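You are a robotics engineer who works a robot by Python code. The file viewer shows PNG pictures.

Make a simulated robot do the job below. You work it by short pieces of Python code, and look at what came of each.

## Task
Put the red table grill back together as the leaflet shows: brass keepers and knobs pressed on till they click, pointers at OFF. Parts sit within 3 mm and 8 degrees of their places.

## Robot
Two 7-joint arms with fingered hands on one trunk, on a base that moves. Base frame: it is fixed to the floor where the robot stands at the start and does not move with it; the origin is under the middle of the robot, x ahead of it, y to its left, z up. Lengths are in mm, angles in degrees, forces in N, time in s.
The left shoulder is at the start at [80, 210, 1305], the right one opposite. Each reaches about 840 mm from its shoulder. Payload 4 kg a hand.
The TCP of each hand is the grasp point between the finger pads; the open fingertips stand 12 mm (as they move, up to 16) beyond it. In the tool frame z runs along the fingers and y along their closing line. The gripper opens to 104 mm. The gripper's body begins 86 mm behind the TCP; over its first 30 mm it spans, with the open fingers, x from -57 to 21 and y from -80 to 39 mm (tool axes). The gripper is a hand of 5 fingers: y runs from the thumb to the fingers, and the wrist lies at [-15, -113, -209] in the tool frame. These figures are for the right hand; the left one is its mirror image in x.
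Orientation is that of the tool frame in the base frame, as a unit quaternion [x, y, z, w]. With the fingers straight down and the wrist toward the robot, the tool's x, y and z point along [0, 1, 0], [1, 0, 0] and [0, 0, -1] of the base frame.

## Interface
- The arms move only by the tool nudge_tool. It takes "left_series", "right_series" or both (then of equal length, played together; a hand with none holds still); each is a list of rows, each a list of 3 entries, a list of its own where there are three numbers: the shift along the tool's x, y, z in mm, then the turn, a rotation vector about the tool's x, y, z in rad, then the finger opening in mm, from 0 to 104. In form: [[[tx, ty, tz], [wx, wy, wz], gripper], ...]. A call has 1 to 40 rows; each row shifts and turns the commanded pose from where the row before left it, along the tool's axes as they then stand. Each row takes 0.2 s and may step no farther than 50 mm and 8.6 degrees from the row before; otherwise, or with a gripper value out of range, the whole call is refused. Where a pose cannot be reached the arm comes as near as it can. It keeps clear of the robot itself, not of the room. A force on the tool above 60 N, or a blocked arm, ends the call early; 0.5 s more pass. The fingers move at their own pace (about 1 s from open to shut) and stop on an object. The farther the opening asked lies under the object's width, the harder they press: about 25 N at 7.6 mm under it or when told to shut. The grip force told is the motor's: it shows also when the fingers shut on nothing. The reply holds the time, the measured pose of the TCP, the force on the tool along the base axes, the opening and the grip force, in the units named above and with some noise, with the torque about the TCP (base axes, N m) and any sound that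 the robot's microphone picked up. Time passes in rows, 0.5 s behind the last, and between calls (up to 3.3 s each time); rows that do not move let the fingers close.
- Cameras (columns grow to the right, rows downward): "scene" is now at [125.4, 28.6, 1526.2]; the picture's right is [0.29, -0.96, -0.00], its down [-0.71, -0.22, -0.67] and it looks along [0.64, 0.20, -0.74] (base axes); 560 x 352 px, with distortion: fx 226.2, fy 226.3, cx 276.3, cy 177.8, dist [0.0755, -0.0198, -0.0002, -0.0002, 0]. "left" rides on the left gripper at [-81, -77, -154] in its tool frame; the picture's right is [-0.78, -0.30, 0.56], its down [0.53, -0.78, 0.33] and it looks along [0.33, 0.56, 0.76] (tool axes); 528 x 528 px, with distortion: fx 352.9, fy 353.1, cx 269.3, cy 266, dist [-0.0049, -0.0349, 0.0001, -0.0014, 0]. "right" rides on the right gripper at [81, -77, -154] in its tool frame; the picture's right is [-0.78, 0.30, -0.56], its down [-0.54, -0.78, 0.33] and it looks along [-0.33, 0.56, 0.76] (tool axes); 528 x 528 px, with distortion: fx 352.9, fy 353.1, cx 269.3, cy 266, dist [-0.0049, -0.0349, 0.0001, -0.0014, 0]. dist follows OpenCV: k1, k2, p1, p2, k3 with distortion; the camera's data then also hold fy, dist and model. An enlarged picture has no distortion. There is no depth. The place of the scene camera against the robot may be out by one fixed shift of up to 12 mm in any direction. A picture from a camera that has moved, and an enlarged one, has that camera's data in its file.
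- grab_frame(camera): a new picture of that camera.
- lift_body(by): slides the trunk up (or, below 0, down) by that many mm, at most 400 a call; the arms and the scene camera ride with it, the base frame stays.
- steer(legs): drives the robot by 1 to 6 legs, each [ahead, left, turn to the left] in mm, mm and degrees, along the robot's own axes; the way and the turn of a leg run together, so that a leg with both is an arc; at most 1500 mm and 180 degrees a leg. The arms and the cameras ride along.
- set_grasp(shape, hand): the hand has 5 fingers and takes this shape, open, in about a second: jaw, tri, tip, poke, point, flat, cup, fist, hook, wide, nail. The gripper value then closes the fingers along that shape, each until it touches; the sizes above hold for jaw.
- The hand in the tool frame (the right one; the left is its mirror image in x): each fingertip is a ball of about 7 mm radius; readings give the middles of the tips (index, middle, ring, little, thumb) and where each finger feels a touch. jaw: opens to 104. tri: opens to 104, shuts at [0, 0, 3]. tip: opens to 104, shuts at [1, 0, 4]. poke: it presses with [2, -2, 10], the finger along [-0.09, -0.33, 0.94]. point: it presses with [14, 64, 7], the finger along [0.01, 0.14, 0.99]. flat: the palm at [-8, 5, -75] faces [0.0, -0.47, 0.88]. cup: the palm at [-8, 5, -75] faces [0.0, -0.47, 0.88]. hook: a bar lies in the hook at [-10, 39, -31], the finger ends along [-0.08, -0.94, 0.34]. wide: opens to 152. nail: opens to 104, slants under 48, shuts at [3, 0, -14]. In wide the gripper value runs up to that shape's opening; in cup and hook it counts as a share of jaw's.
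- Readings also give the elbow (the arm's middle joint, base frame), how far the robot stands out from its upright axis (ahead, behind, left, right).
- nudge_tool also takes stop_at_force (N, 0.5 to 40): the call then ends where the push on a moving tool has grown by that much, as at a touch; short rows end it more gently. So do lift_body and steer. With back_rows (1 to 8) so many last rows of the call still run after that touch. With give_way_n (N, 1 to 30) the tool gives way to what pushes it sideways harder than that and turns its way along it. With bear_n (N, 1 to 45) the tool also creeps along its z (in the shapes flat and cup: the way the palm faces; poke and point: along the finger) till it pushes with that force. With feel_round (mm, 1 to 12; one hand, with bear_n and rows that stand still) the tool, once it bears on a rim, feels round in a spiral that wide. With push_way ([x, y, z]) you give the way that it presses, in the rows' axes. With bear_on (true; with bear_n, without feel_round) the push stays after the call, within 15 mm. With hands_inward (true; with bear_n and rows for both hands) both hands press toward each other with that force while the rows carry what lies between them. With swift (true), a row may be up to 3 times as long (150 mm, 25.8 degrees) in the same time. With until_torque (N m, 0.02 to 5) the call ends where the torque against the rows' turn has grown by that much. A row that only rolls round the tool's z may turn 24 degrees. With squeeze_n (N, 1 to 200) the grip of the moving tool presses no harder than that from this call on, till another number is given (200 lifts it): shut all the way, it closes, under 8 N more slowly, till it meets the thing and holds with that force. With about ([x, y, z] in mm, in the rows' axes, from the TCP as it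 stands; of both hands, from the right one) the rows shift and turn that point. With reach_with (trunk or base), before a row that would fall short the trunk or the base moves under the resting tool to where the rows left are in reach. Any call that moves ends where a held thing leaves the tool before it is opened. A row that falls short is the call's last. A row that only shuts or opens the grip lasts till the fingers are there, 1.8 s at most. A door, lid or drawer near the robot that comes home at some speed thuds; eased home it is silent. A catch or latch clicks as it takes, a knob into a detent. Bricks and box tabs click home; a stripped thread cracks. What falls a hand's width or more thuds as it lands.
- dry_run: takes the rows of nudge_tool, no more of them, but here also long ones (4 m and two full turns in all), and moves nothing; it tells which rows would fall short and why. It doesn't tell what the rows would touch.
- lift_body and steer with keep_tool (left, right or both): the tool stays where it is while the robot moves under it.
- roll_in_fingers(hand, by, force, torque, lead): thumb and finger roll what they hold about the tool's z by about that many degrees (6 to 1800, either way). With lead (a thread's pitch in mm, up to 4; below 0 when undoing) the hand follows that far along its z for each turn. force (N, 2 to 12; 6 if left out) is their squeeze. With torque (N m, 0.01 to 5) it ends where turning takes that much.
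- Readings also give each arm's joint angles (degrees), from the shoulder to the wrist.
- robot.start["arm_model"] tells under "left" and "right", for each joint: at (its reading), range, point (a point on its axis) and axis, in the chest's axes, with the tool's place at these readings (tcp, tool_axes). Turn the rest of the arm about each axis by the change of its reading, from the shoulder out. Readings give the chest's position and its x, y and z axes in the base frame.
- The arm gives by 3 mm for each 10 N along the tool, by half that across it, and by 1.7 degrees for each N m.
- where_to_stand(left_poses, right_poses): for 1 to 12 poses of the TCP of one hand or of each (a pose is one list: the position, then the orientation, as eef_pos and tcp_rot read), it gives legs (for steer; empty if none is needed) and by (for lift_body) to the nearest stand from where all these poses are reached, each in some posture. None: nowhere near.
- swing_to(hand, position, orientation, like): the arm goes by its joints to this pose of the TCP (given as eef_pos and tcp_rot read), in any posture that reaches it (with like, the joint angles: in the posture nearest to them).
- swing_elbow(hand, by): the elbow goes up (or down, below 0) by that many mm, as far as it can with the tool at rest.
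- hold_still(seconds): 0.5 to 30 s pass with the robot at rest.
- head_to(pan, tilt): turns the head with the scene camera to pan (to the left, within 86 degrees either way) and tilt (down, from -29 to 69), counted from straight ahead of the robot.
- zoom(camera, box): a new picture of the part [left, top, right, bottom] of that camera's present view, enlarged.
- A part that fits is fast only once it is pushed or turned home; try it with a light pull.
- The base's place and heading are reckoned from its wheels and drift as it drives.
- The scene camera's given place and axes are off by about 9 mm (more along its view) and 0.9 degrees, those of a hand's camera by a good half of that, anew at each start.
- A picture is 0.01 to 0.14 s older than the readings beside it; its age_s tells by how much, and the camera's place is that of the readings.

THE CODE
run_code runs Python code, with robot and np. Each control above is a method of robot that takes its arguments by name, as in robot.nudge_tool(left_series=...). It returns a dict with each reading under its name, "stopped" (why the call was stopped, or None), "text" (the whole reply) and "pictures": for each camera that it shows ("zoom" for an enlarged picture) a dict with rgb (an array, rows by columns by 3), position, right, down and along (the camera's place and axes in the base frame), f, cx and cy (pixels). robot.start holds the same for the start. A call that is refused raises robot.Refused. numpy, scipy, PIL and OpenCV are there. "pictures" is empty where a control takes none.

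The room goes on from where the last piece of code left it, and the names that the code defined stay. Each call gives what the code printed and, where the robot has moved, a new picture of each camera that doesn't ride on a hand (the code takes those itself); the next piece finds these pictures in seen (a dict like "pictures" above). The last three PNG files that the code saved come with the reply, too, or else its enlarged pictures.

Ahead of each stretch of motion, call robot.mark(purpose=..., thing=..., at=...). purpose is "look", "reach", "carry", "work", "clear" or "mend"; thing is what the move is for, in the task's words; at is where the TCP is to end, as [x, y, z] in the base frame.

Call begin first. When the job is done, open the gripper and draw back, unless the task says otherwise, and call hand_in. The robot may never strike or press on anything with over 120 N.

Request:
begin()

```text
The code runs in /workdir/runs/start0.
clock: 0.0
left_eef_pos: [403.3, 237.8, 1084.3]
left_tcp_rot: [0.707, 0.707, -0.001, -0.001]
left_contact_force: [-0.4, 0.1, -0.1]
left_wrist_torque: [-0.01, -0.01, 0.03]
left_grip_width: 103.6
left_gripper_force: 0.0
left_shape: jaw
left_fingertips: [[-6.2, 57.7, 3.4], [11.9, 58.8, 4.2], [28.8, 59.0, -0.1], [42.3, 57.0, -18.8], [-0.3, -58.6, 1.4]]
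left_joint angles: [25.8, 22.6, -15.3, 131.1, 12.9, -115.4, -0.2]
left_elbow: [165.4, 255.0, 1019.0]
right_eef_pos: [556.1, -142.9, 1131.5]
right_tcp_rot: [0.707, 0.707, 0.0, -0.001]
right_contact_force: [0.1, -0.3, -0.6]
right_wrist_torque: [-0.01, -0.03, 0.03]
right_grip_width: 103.2
right_gripper_force: 0.2
right_shape: jaw
right_fingertips: [[5.9, 58.9, 3.0], [-11.3, 59.4, 3.7], [-27.9, 59.5, 0.3], [-43.3, 56.8, -19.8], [1.1, -58.8, 2.0]]
right_joint angles: [6.0, 48.7, -18.8, 97.6, 7.6, -107.5, 16.1]
right_elbow: [288.9, -240.8, 1092.7]
trunk travel left (down, up): [-680.0, 160.0]
robot x, y, heading: [-0.6, 0.8, -0.3]
stands out: [632.0, 270.0, 313.0, 295.0]
chest position: [2.0, 1.1, 1304.6]
chest axes: [[1.0, 0.0, -0.0025], [0.0, 1.0, -0.0002], [0.0025, 0.0002, 1.0]]
head pan, tilt: [17.1, 47.6]
at 0 s; pictures: scene
```

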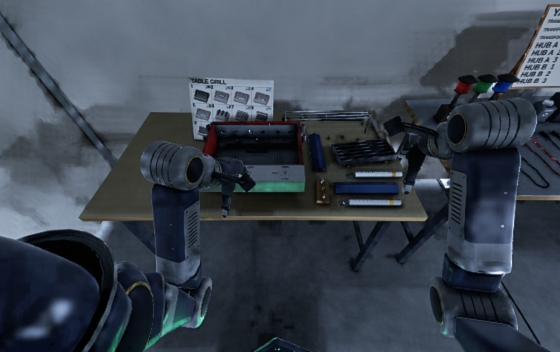

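```python
from PIL import Image
import json
print(robot.start.keys())
print({k:(v if k!='rgb' else v.shape) for k,v in robot.start['pictures']['scene'].items()})
r=robot.zoom(camera='scene',box=[185,70,285,145])
print(r.keys()); print({k:(v if k!='rgb' else v.shape) for k,v in r['pictures']['zoom'].items()})
r2=robot.zoom(camera='scene',box=[190,105,320,205])
r3=robot.zoom(camera='scene',box=[295,100,425,215])
```

```text
dict_keys(['stopped', 'text', 'clock', 'left_eef_pos', 'left_tcp_rot', 'left_contact_force', 'left_wrist_torque', 'left_grip_width', 'left_gripper_force', 'left_shape', 'left_fingertips', 'left_joint angles', 'left_elbow', 'right_eef_pos', 'right_tcp_rot', 'right_contact_force', 'right_wrist_torque', 'right_grip_width', 'right_gripper_force', 'right_shape', 'right_fingertips', 'right_joint angles', 'right_elbow', 'trunk travel left (down, up)', 'robot x, y, heading', 'stands out', 'chest position', 'chest axes', 'head pan, tilt', 'pictures', 'arm_model'])
{'position': array([ 125.4,   28.6, 1526.2]), 'right': array([ 2.945e-01, -9.556e-01, -5.000e-04]), 'down': array([-0.7075, -0.2177, -0.6724]), 'along': array([ 0.6424,  0.1984, -0.7402]), 'f': 226.2, 'cx': 276.3, 'cy': 177.8, 'fy': 226.3, 'dist': array([ 0.0755, -0.0198, -0.0002, -0.0002,  0.    ]), 'model': 'radial', 'age_s': 0.036, 'rgb': (352, 560, 3)}
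dict_keys(['stopped', 'text', '4.75 times; it has an f, cx and cy of its own', 'pictures'])
{'position': array([ 125.4,   28.6, 1526.2]), 'right': array([ 2.945e-01, -9.556e-01, -5.000e-04]), 'down': array([-0.7075, -0.2177, -0.6724]), 'along': array([ 0.6424,  0.1984, -0.7402]), 'f': 1073.6, 'cx': 473.3, 'cy': 503.4, 'age_s': 0.036, 'rgb': (350, 560, 3)}
at 0 s; pictures: 002_zoom.png, 003_zoom.png, 004_zoom.png
```

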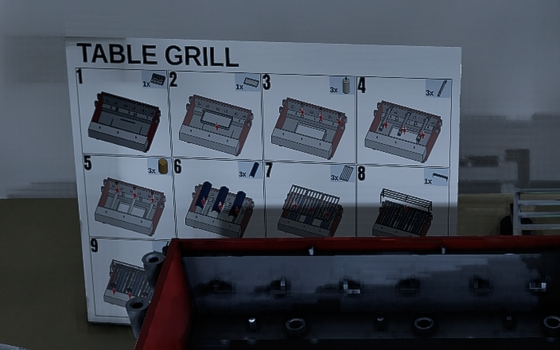

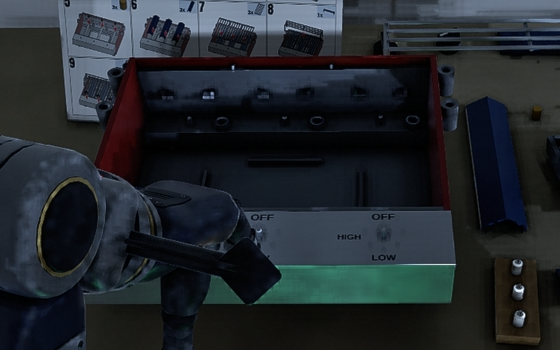

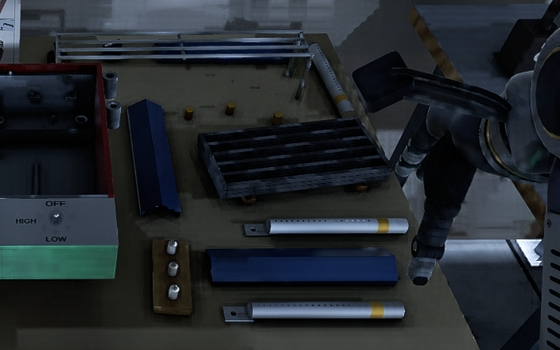

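```python
import cv2
def save(name,rgb,scale=1.0,gain=1.0,gamma=1.0):
    a=rgb.astype(np.float32)/255
    a=np.clip(a*gain,0,1)**gamma
    a=(a*255).astype(np.uint8)
    if scale!=1: a=cv2.resize(a,None,fx=scale,fy=scale,interpolation=cv2.INTER_CUBIC)
    Image.fromarray(a).save(name)
def Z(cam,box):
    return robot.zoom(camera=cam,box=box)['pictures']['zoom']
a=Z('scene',[190,78,236,112]); b=Z('scene',[230,78,276,112]); c=Z('scene',[190,100,240,145])
print(a['f'],b['f'],c['f'],a['rgb'].shape)
save('a.png',a['rgb'],2,1.5,0.8);save('b.png',b['rgb'],2,1.5,0.8);save('c.png',c['rgb'],2,1.5,0.8)
```

```text
2367.9 2379.0 1778.0 (350, 560, 3)
at 0 s; pictures: a.png, b.png, c.png
```

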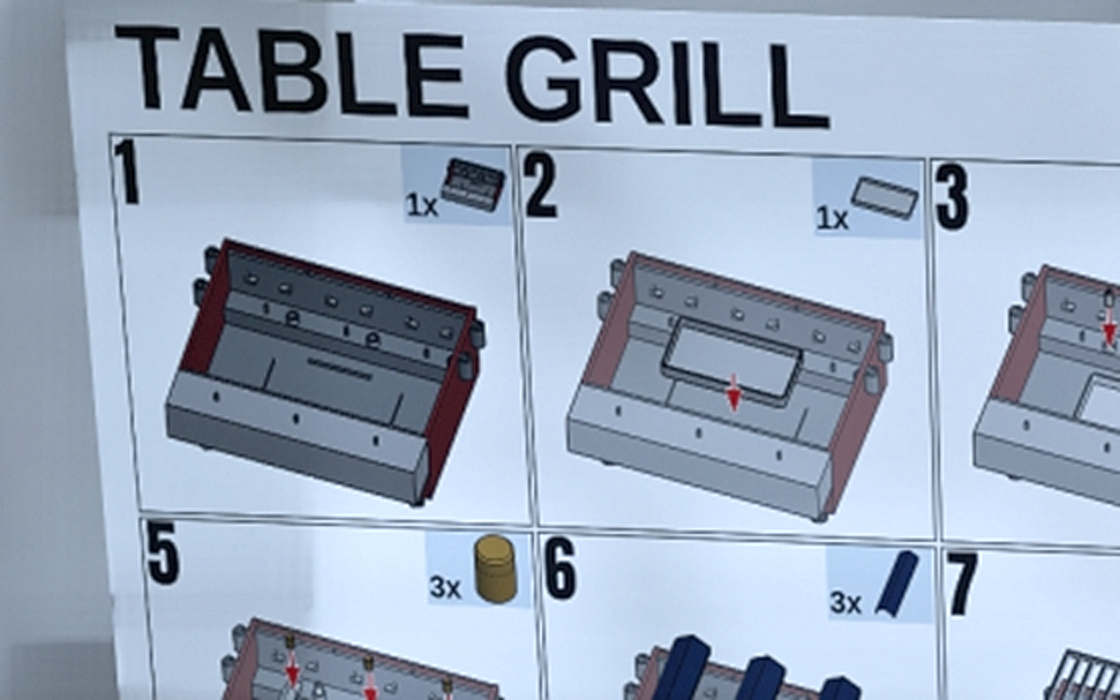

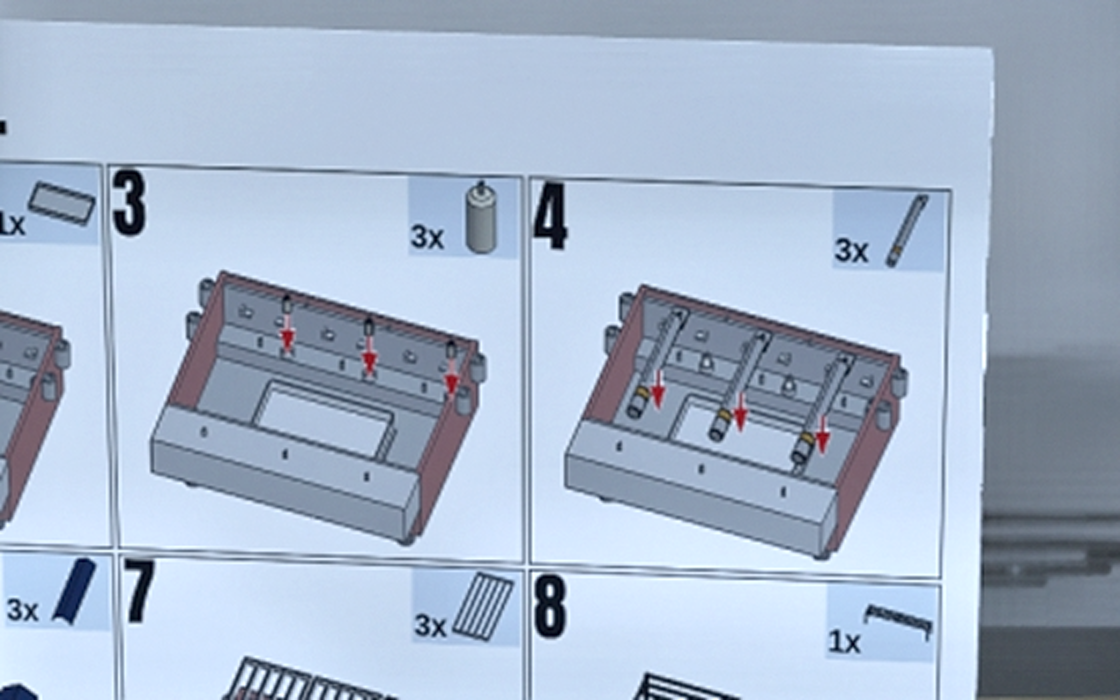

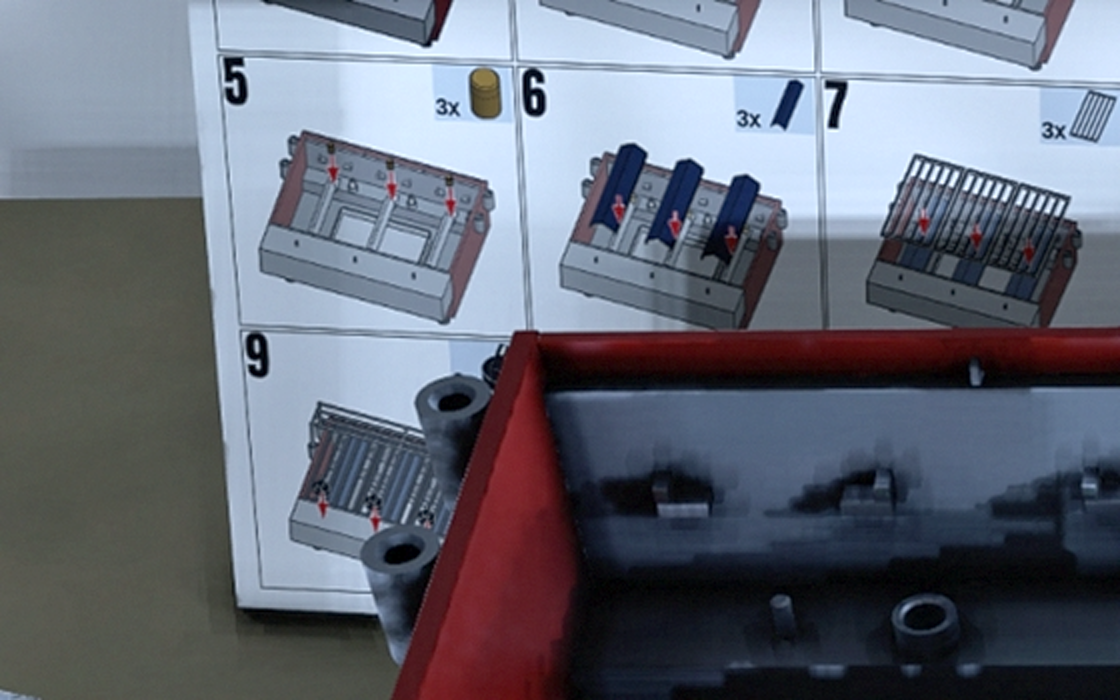

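```python
a=Z('scene',[70,100,230,225]); 
l=robot.grab_frame(camera='left')['pictures']['left']; r=robot.grab_frame(camera='right')['pictures']['right']
save('a.png',a['rgb'],2,1.5,0.8);save('b.png',l['rgb'],1.5,1.3,0.8);save('c.png',r['rgb'],1.5,1.3,0.8)
print({k:v for k,v in l.items() if k!='rgb'})
print({k:v for k,v in r.items() if k!='rgb'})
print(json.dumps(robot.start['arm_model'],default=lambda x:x.tolist()))
```

```text
{'position': array([ 326.4,  157.6, 1238. ]), 'right': array([-0.2977, -0.7758, -0.5563]), 'down': array([-0.7771,  0.5353, -0.3307]), 'along': array([ 0.5545,  0.3339, -0.7622]), 'f': 352.9, 'cx': 269.3, 'cy': 266.0, 'fy': 353.1, 'dist': array([-0.0049, -0.0349,  0.0001, -0.0014,  0.    ]), 'model': 'radial', 'age_s': 0.016}
{'position': array([ 479.5,  -63.5, 1285.1]), 'right': array([ 0.2971, -0.7764,  0.5558]), 'down': array([-0.7763, -0.5353, -0.3328]), 'along': array([ 0.5559, -0.3325, -0.7619]), 'f': 352.9, 'cx': 269.3, 'cy': 266.0, 'fy': 353.1, 'dist': array([-0.0049, -0.0349,  0.0001, -0.0014,  0.    ]), 'model': 'radial', 'age_s': 0.04}
{"left": {"at": [25.8, 22.57, -15.32, 131.13, 12.86, -115.35, -0.21], "range": [[-107.0, 107.0], [-66.0, 124.0], [-147.0, 147.0], [2.0, 147.0], [-164.0, 164.0], [-115.0, 115.0], [-172.0, 172.0]], "point": [[76.6, 209.7, 70.3], [76.8, 209.7, 0.3], [108.1, 224.8, -82.7], [162.8, 256.9, -283.9], [189.8, 252.7, -189.7], [283.8, 253.2, -8.7], [326.1, 253.2, -64.4]], "axis": [[-0.0025, -0.0002, 1.0], [0.4353, -0.9003, 0.0009], [-0.3478, -0.1673, 0.9225], [0.2003, -0.9745, -0.1012], [-0.461, -0.0027, -0.8874], [0.0029, -1.0, 0.0015], [-0.6045, -0.0006, 0.7966]], "slides": [false, false, false, false, false, false, false], "tcp": [398.0, 238.3, -217.5], "tool_axes": [[0.0001, 1.0, 0.0008], [1.0, -0.0001, 0.0033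], [0.0033, 0.0008, -1.0]]}, "right": {"at": [6.02, 48.72, -18.82, 97.63, 7.62, -107.5, 16.05], "range": [[-107.0, 107.0], [-66.0, 124.0], [-147.0, 147.0], [2.0, 147.0], [-164.0, 164.0], [-115.0, 115.0], [-172.0, 172.0]], "point": [[76.6, -210.3, 70.2], [76.8, -210.3, 0.2], [144.2, -217.4, -59.0], [288.4, -239.0, -211.4], [324.4, -212.8, -124.0], [436.2, -159.1, 38.0], [478.5, -159.1, -17.7]], "axis": [[0.0025, 0.0002, -1.0], [-0.1049, -0.9945, -0.0005], [0.749, -0.0787, -0.6579], [0.1117, -0.9637, 0.2425], [0.5478, 0.2633, 0.7941], [0.2206, -0.961, 0.1665], [0.6049, 0.001, -0.7963]], "slides": [false, false, false, false, false, false, false], "tcp": [550.5, -143.9, -170.8], "tool_axes": [[-0.0004, 1.0, 0.0009], [1.0, 0.0004, 0.0039], [0.0039, 0.0009, -1.0]]}}
at 0 s; pictures: a.png, b.png, c.png
```

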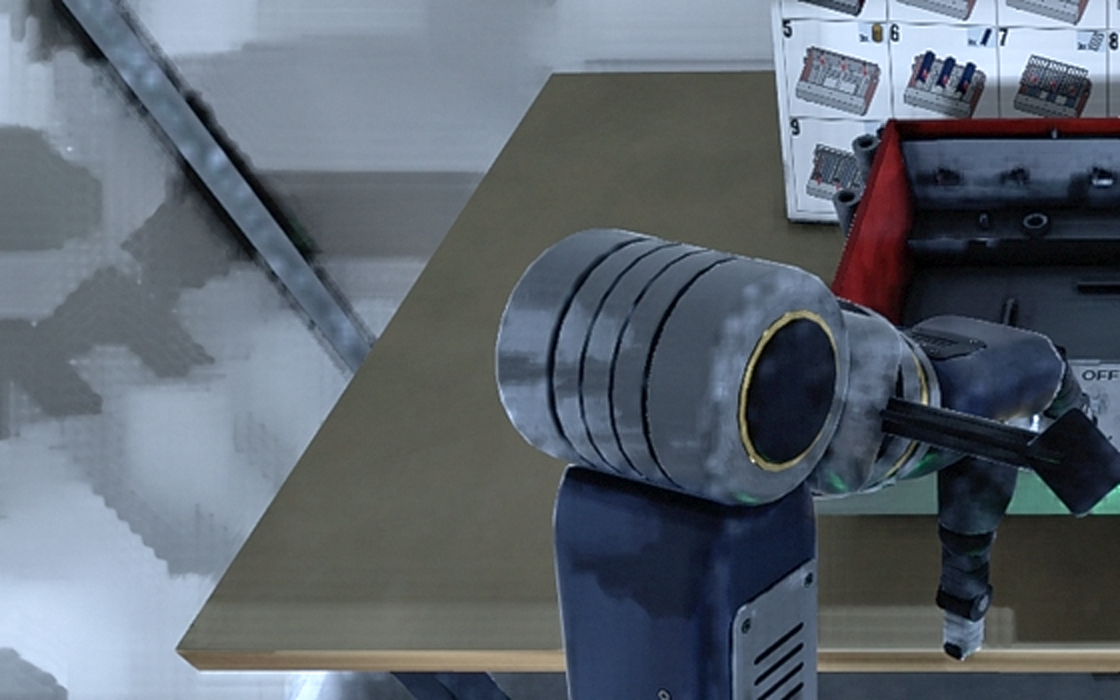

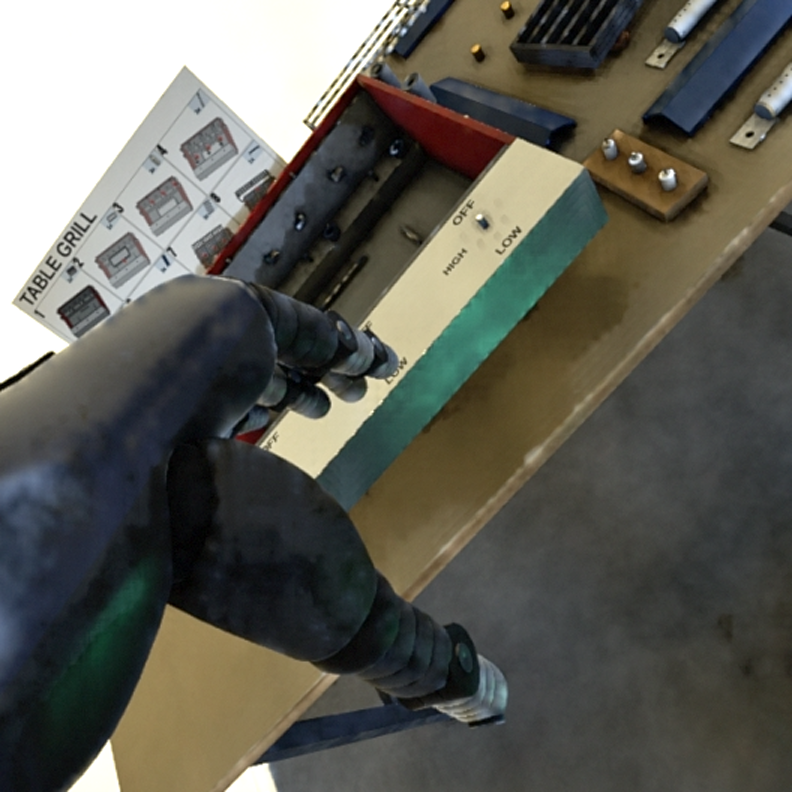

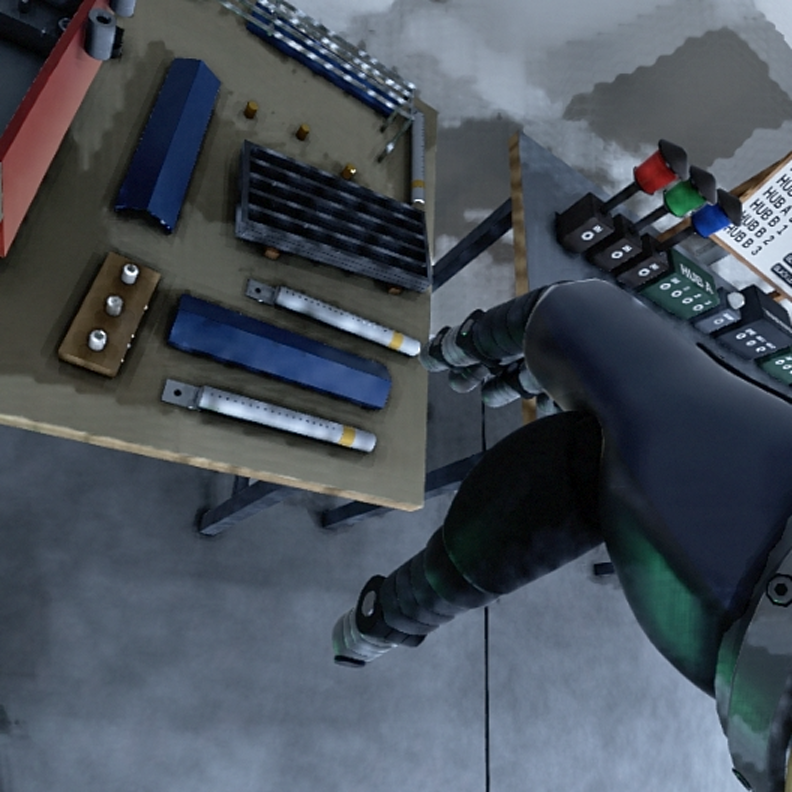

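```python
from scipy.spatial.transform import Rotation as Rot
from scipy.optimize import least_squares
np.set_printoptions(precision=2,suppress=True,linewidth=160)
PICS={}
def camR(p): return np.array([p['right'],p['down'],p['along']],float)
def Kd(p):
    K=np.array([[p['f'],0,p['cx']],[0,p.get('fy',p['f']),p['cy']],[0,0,1]],float)
    return K,np.array(p.get('dist',np.zeros(5)),float)
def ray(p,uv):
    K,d=Kd(p)
    n=cv2.undistortPointsIter(np.array(uv,float).reshape(1,1,2),K,d,None,None,(3,50,1e-9)).ravel()
    v=camR(p).T@np.array([n[0],n[1],1.]); return np.array(p['position'],float),v/np.linalg.norm(v)
def proj(p,X):
    K,d=Kd(p); X=np.atleast_2d(np.array(X,float))
    c=(X-np.array(p['position']))@camR(p).T
    uv,_=cv2.projectPoints(c.reshape(-1,1,3),np.zeros(3),np.zeros(3),K,d)
    return uv.reshape(-1,2)
def onz(p,uv,z):
    o,v=ray(p,uv); return o+v*(z-o[2])/v[2]
def tri(*obs):
    A=np.zeros((3,3));b=np.zeros(3);rs=[]
    for p,uv in obs:
        o,v=ray(p,uv);M=np.eye(3)-np.outer(v,v);A+=M;b+=M@o;rs.append((o,M))
    X=np.linalg.solve(A,b); return X,[round(float(np.linalg.norm(M@(X-o))),1) for o,M in rs]
def scaled(p,s):
    q=dict(p); q['rgb']=cv2.resize(p['rgb'],None,fx=s,fy=s,interpolation=cv2.INTER_CUBIC)
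    q['f']=p['f']*s; q['fy']=p.get('fy',p['f'])*s; q['cx']=(p['cx']+.5)*s-.5; q['cy']=(p['cy']+.5)*s-.5; return q
def shot(name,cam,box=None,s=2,gain=1.4,gamma=0.8,n=1):
    ps=[(Z(cam,box) if box is not None else robot.grab_frame(camera=cam)['pictures'][cam]) for i in range(n)]
    p=dict(ps[0]); 
    if n>1: p['rgb']=np.mean([q['rgb'].astype(np.float32) for q in ps],0).round().astype(np.uint8)
    p=scaled(p,s); PICS[name]=p; save(name+'.png',p['rgb'],1,gain,gamma); return p
shot('s0a','scene',[335,150,415,210]); shot('r0a','right',[20,140,300,350]); shot('l0a','left',[330,0,528,170])
```

```text
at 0 s; pictures: s0a.png, r0a.png, l0a.png
```

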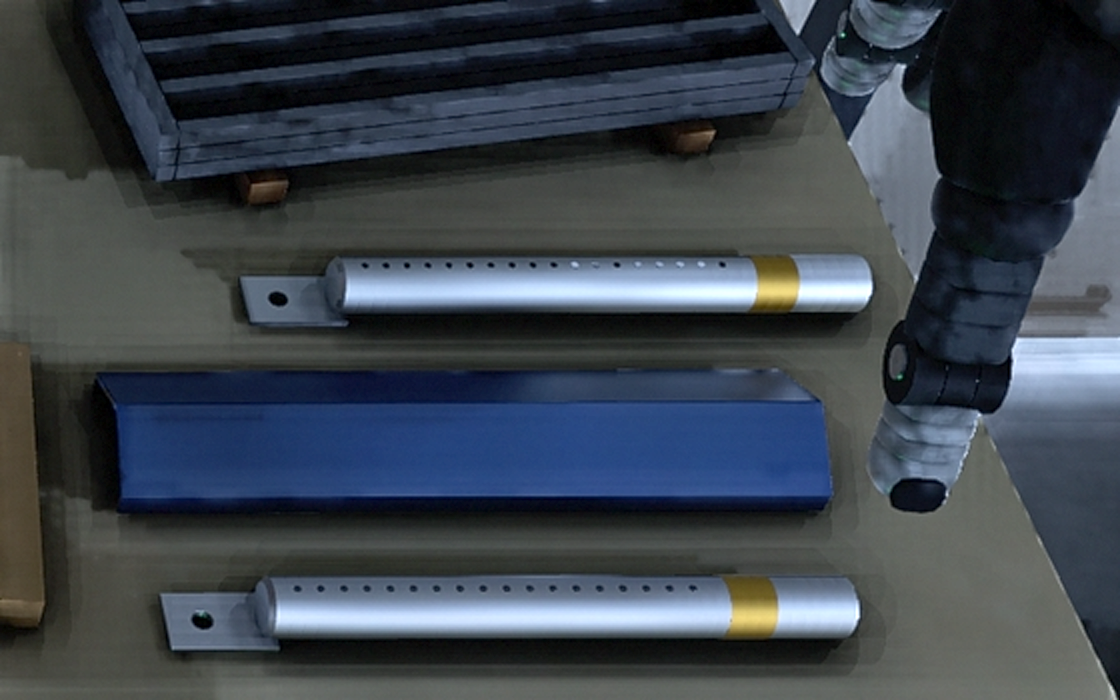

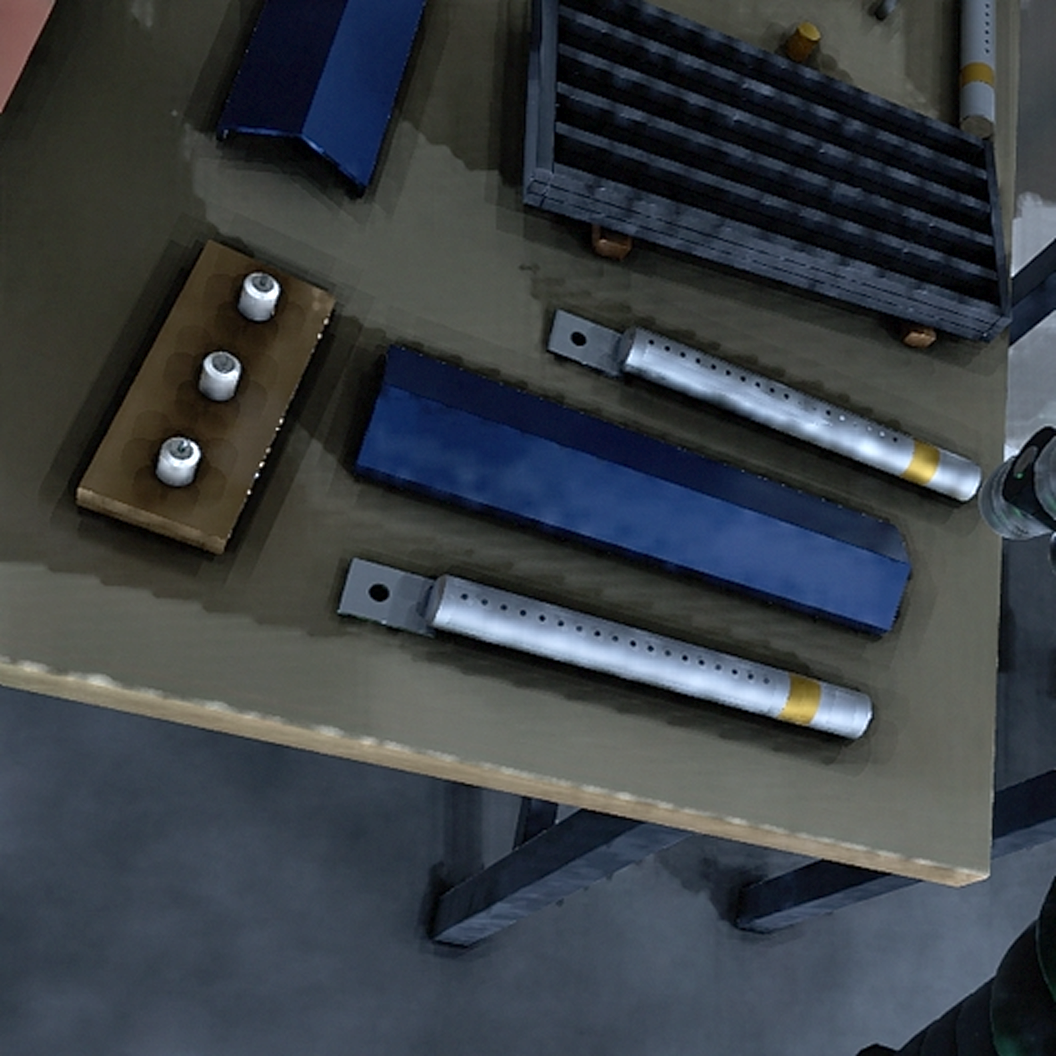

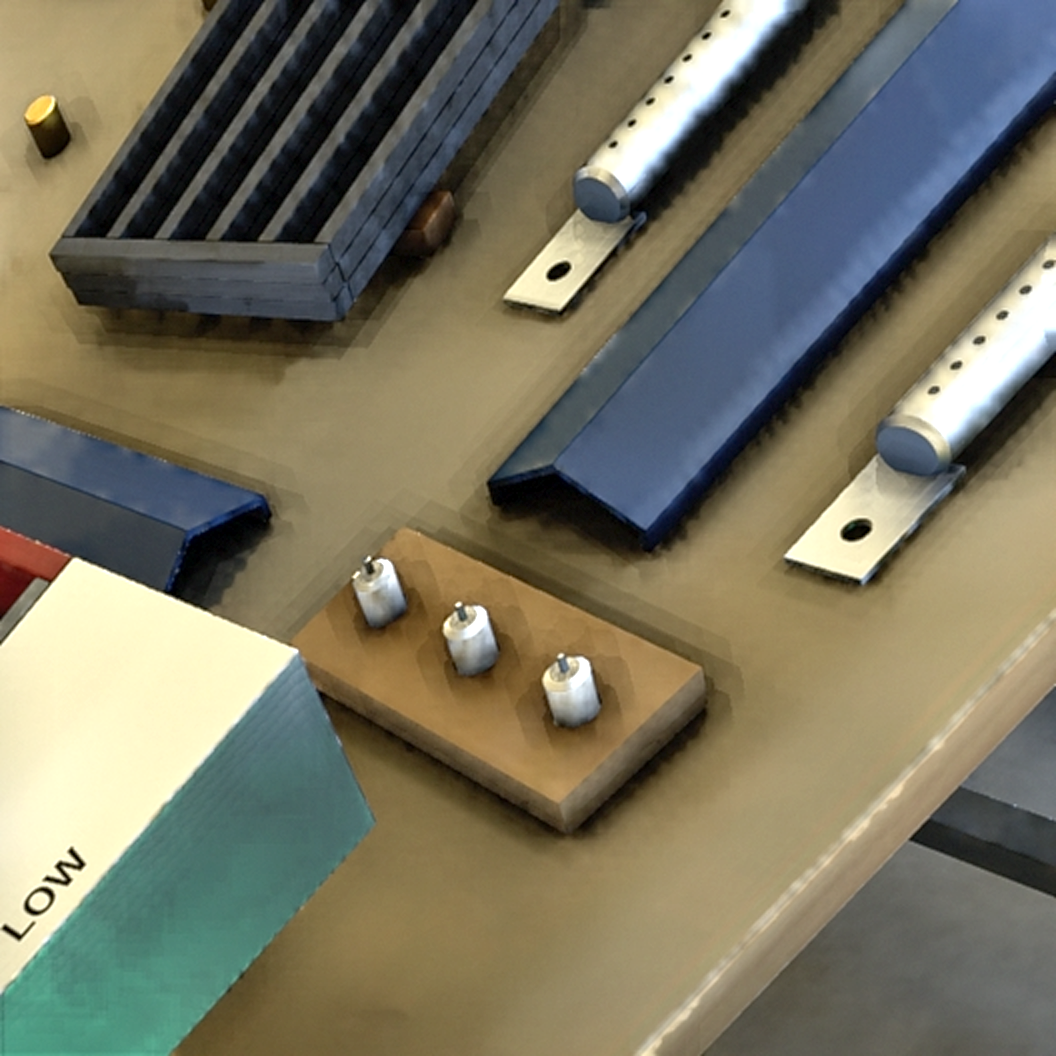

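```python
P=PICS
for nm,a,b,c in [('hole near',(203,620),(379,592),(856,530)),('hole far',(278,298),(579,338),(558,270)),
   ('tab corner',(160,594),(351,558),(785,558)),('tent ridge',(117,404),(383,381),(555,468))]:
    print(nm,tri((P['s0a'],a),(P['r0a'],b),(P['l0a'],c)),tri((P['r0a'],b),(P['l0a'],c)),tri((P['s0a'],a),(P['r0a'],b)))
shot('s0b','scene',[250,115,315,195],n=3,gain=2.2); shot('l0b','left',[150,30,340,220],n=3,gain=1.8); shot('s0c','scene',[275,100,395,175],n=3,gain=2)
```

```text
hole near (array([698.46, -63.14, 785.31]), [14.5, 3.1, 14.9]) (array([701.09, -63.8 , 767.05]), [7.0, 7.0]) (array([677.58, -61.15, 834.31]), [0.7, 0.7])
hole far (array([857.76, -73.01, 783.26]), [16.0, 5.2, 12.9]) (array([856.88, -71.25, 772.91]), [5.6, 5.6]) (array([788.52, -67.13, 872.43]), [0.3, 0.3])
tab corner (array([705.12, -47.82, 785.  ]), [14.8, 3.0, 14.8]) (array([707.85, -47.97, 766.68]), [6.7, 6.7]) (array([682.78, -47.08, 835.49]), [0.3, 0.3])
tent ridge (array([768.35, -21.  , 804.28]), [15.4, 3.7, 14.3]) (array([769.96, -19.65, 789.94]), [6.5, 6.5]) (array([732.02, -22.39, 864.81]), [0.9, 0.9])
at 0 s; pictures: s0b.png, l0b.png, s0c.png
```

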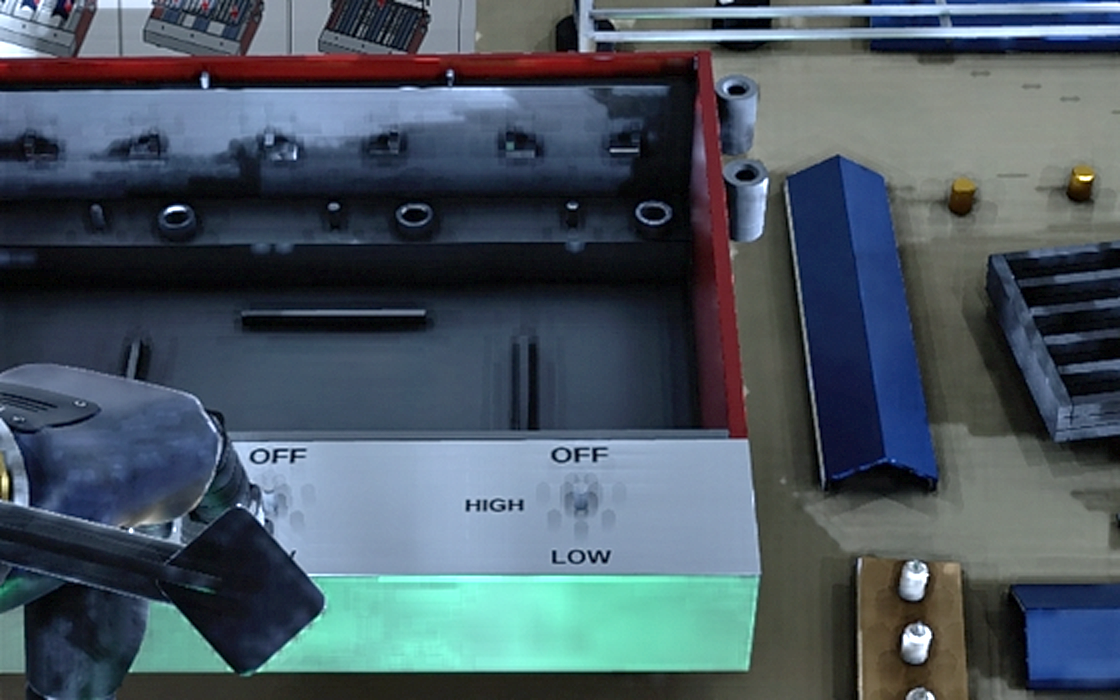

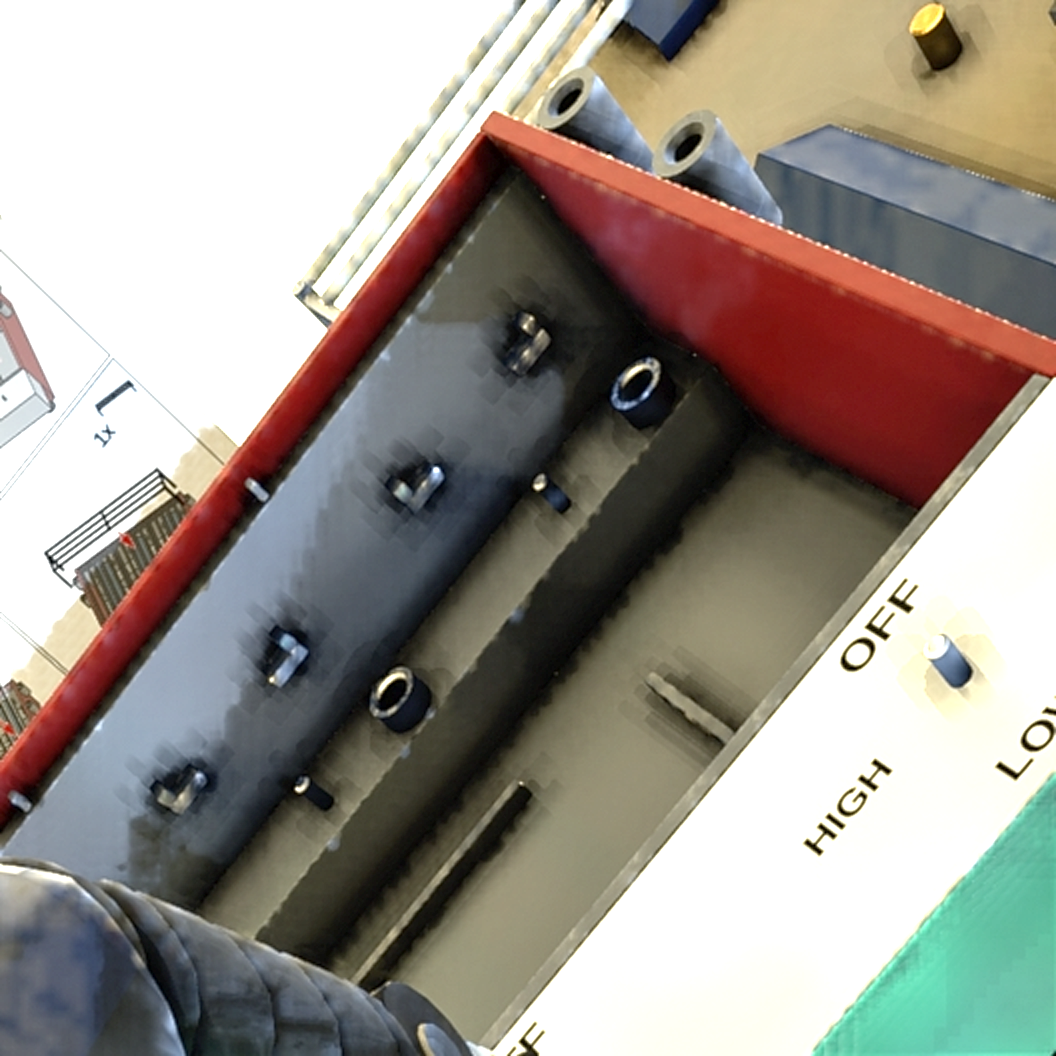

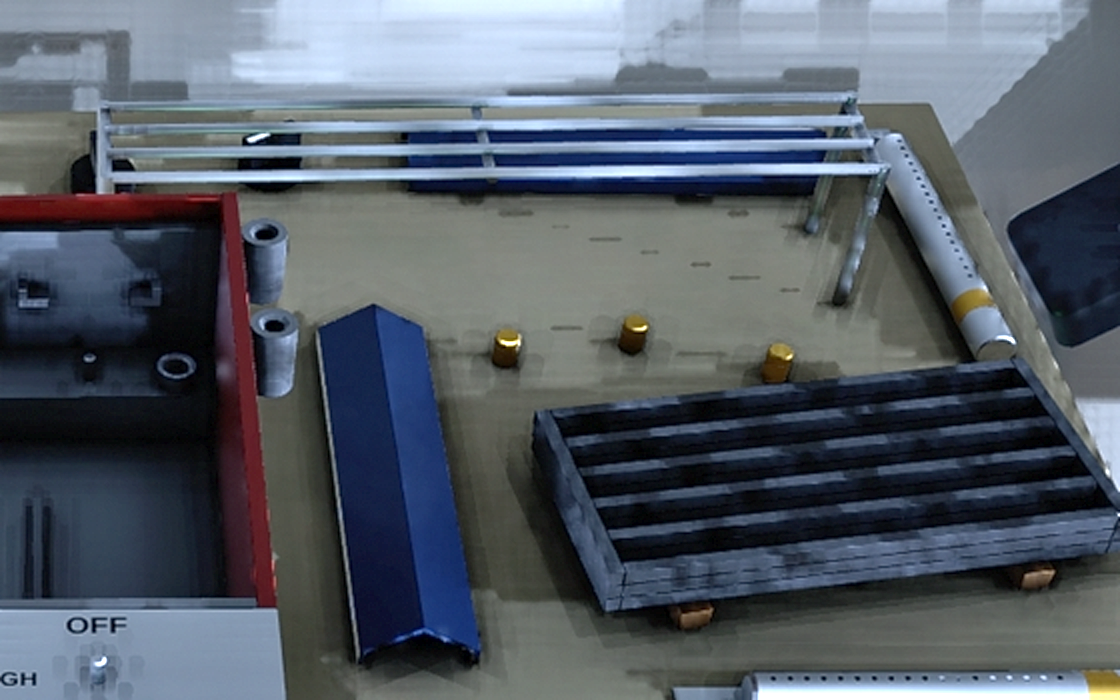

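```python
S=robot.start['pictures']['scene']
Lf=l; Rf=r
for z in (770,790,810):
    print(z,[onz(S,uv,z) for uv in [(80,218),(428,219),(151,112),(373,110)]])
print('right cam corner',onz(P['r0a'],(990,877),785),onz(P['r0a'],(0,662),785))
print('left cam edge',onz(P['l0a'],(640,1050),785),onz(Lf,(220/1.5,790/1.5),785))
for nm,a,b in [('back right corner',(710,53),(495,114)),('spindle R',(581,495),(937,647)),('socket3',(653,212),(637,384)),('socket2',(413,214),(393,691)),('pin3',(572,207),(540,481)),('pin2',(334,207),(301,783)),('sleeve front',(745,173),(686,146)),('sleeve back',(736,89),(566,98)),('keeper1',(963,185),(928,19))]:
    print(nm,tri((P['s0b'],a),(P['l0b'],b)))
shot('s0d','scene',[265,103,325,128],n=4,gain=2.2);shot('r0b','right',[110,0,310,150],n=3,gain=1.8)
```

```text
770 [array([370.85, 874.24, 770.  ]), array([ 749.29, -378.27,  770.  ]), array([1066.77, 1096.94,  770.  ]), array([1482.92, -164.75,  770.  ])]
790 [array([364.36, 851.88, 790.  ]), array([ 732.79, -367.51,  790.  ]), array([1041.88, 1068.68,  790.  ]), array([1447.02, -159.64,  790.  ])]
810 [array([357.86, 829.51, 810.  ]), array([ 716.29, -356.75,  810.  ]), array([1016.98, 1040.43,  810.  ]), array([1411.11, -154.52,  810.  ])]
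right cam corner [ 731.59 -354.31  785.  ] [612.04  22.66 785.  ]
left cam edge [579.4   66.44 785.  ] [368.1  719.69 785.  ]
back right corner (array([1114.34,  209.13,  859.52]), [0.4, 0.4])
spindle R (array([744.28, 181.61, 854.21]), [6.0, 6.0])
socket3 (array([1109.62,  233.41,  737.8 ]), [2.8, 2.8])
socket2 (array([1130.42,  410.16,  685.16]), [5.7, 5.7])
pin3 (array([1114.81,  290.42,  728.23]), [0.9, 0.9])
pin2 (array([1086.47,  454.67,  712.71]), [10.9, 10.9])
sleeve front (array([998.97, 160.94, 863.86]), [2.8, 2.8])
sleeve back (array([1073.77,  184.19,  865.6 ]), [0.7, 0.7])
keeper1 (array([1233.5 ,   48.33,  703.02]), [8.5, 8.5])
at 0 s; pictures: s0d.png, r0b.png
```

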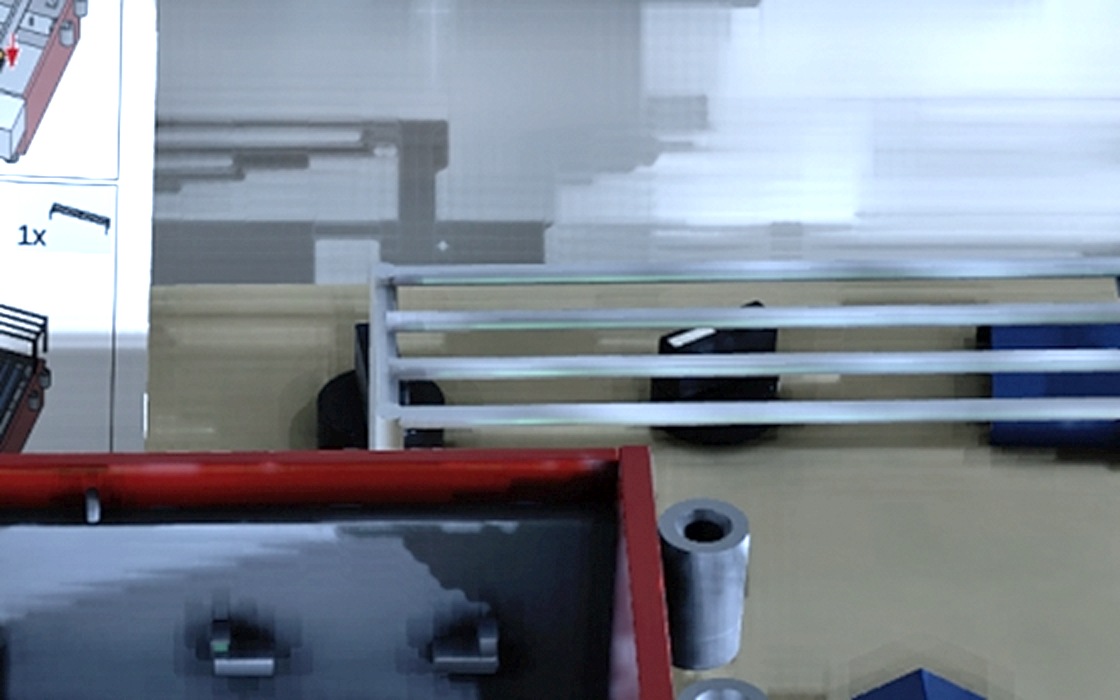

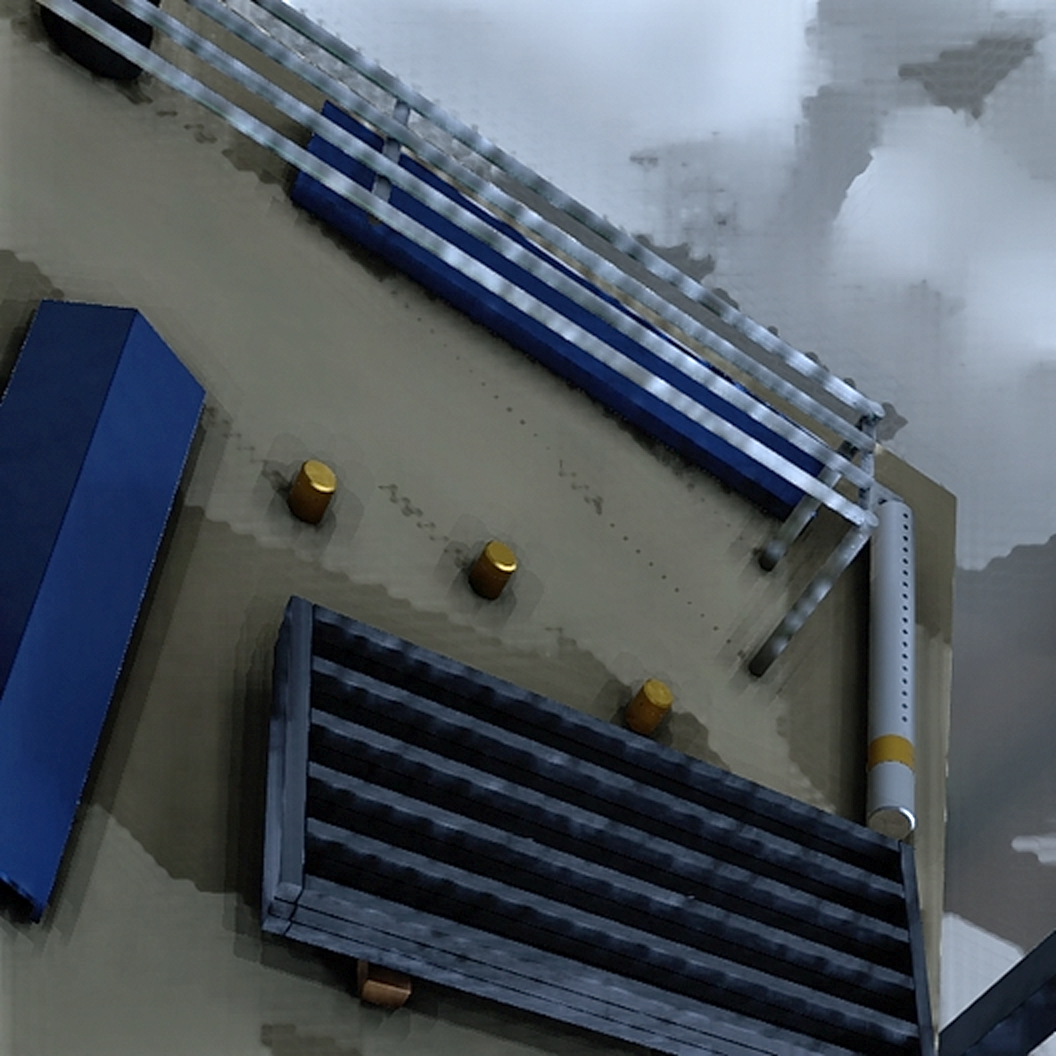

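```python
th=np.radians(16.9)
U=np.array([np.cos(th),np.sin(th),0]);V=np.array([-np.sin(th),np.cos(th),0]);W=np.array([0,0,1.])
RT=np.c_[U,V,W]
def T2B(p): return RT@np.array(p,float)
def B2T(p): return RT.T@np.array(p,float)
R0=np.array([[0,1,0],[1,0,0],[0,0,-1.]])
def Rz(a): return Rot.from_euler('z',a,degrees=True).as_matrix()
def Ry(a): return Rot.from_euler('y',a,degrees=True).as_matrix()
def Rx(a): return Rot.from_euler('x',a,degrees=True).as_matrix()
def q(R): return Rot.from_matrix(R).as_quat().tolist()
for nm,p in [('ign',(700,-170,830)),('socket',(1060,-90,830)),('knob',(1260,-170,810)),('farburner',(1150,-530,800)),('tent',(1260,-380,800))]:
    r_=robot.where_to_stand(right_poses=[T2B(p).tolist()+q(RT@R0)])
    print(nm,r_['text'])
for nm,pic,uv,z in [('ign1','s0b',(914,566),830),('keeper1','s0c',(507,340),805),('keeper3','s0c',(778,353),805),('knobB','s0d',(715,410),795),('knobA','s0d',(380,410),795),('rack leg FR','s0c',(841,301),785),('rack leg BR','s0c',(810,231),785),('tent3 L','s0c',(408,190),785),('tent3 R','s0c',(825,192),785),('burner3 end','s0c',(996,347),795),('burner3 far','s0c',(885,135),795),('grill BR','s0b',(710,53),900),('grill FR','s0b',(760,574),900),('grill FR bot','s0b',(750,672),800)]:
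    print(nm,B2T(onz(P[pic],uv,z)))
```

```text
ign legs: [[150.0, 0.0, 0.0]]
by: -100.0
socket legs: [[450.0, 225.0, 0.0]]
by: -100.0
knob legs: [[600.0, 150.0, 0.0], [0.0, 0.0, 15.0]]
by: -200.0
farburner legs: [[600.0, 0.0, 0.0]]
by: -200.0
tent legs: [[600.0, 75.0, 0.0], [0.0, 0.0, 30.0]]
by: -100.0
ign1 [ 750.63 -197.58  830.  ]
keeper1 [1070.03 -272.82  805.  ]
keeper3 [1059.08 -418.51  805.  ]
knobB [1245.18 -157.18  795.  ]
knobA [1244.85  -55.38  795.  ]
rack leg FR [1133.03 -477.36  785.  ]
rack leg BR [1201.89 -476.5   785.  ]
tent3 L [1243.93 -242.04  785.  ]
tent3 R [1242.62 -495.64  785.  ]
burner3 end [1077.72 -546.02  795.  ]
burner3 far [1289.61 -541.78  795.  ]
grill BR [1065.98 -117.1   900.  ]
grill FR [ 683.32 -113.29  900.  ]
grill FR bot [ 710.78 -120.26  800.  ]
at 0 s; pictures: scene
```

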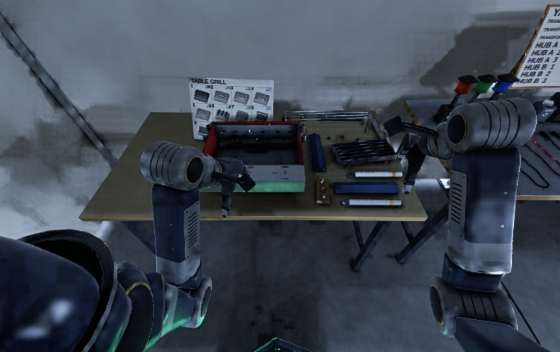

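```python
robot.mark(purpose='look',thing='table and floor ahead of the base',at=[556,-143,1131])
st=robot.head_to(pan=0,tilt=64)
print(st['text'])
shot('s1','scene',None,s=2)
```

```text
clock: 1.2
left_eef_pos: [403.6, 237.8, 1084.7]
left_tcp_rot: [0.707, 0.707, -0.001, -0.001]
left_contact_force: [0.5, -0.3, 0.5]
left_wrist_torque: [0.0, 0.02, -0.03]
left_grip_width: 103.6
left_gripper_force: 0.0
left_shape: jaw
left_fingertips: [[-6.2, 57.7, 3.4], [11.9, 58.8, 4.2], [28.8, 59.0, -0.1], [42.3, 57.0, -18.8], [-0.3, -58.6, 1.4]]
left_joint angles: [25.8, 22.8, -15.3, 131.1, 12.9, -115.5, -0.1]
left_elbow: [165.4, 255.3, 1019.4]
right_eef_pos: [556.4, -142.9, 1131.9]
right_tcp_rot: [0.707, 0.707, 0.0, -0.001]
right_contact_force: [0.1, -0.5, 0.0]
right_wrist_torque: [-0.05, 0.01, 0.01]
right_grip_width: 103.2
right_gripper_force: 0.1
right_shape: jaw
right_fingertips: [[5.9, 58.9, 3.0], [-11.3, 59.4, 3.7], [-27.9, 59.5, 0.3], [-43.3, 56.8, -19.8], [1.1, -58.8, 2.0]]
right_joint angles: [6.0, 48.9, -18.8, 97.5, 7.6, -107.6, 16.0]
right_elbow: [294.1, -238.4, 1091.0]
trunk travel left (down, up): [-680.0, 160.0]
robot x, y, heading: [-0.6, 0.8, -0.3]
stands out: [632.0, 270.0, 313.0, 295.0]
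chest position: [2.0, 1.1, 1304.6]
chest axes: [[1.0, 0.0, -0.0025], [0.0, 1.0, -0.0002], [0.0025, 0.0002, 1.0]]
head pan, tilt: [0.0, 64.0]
at 1 s; pictures: scene, s1.png
```

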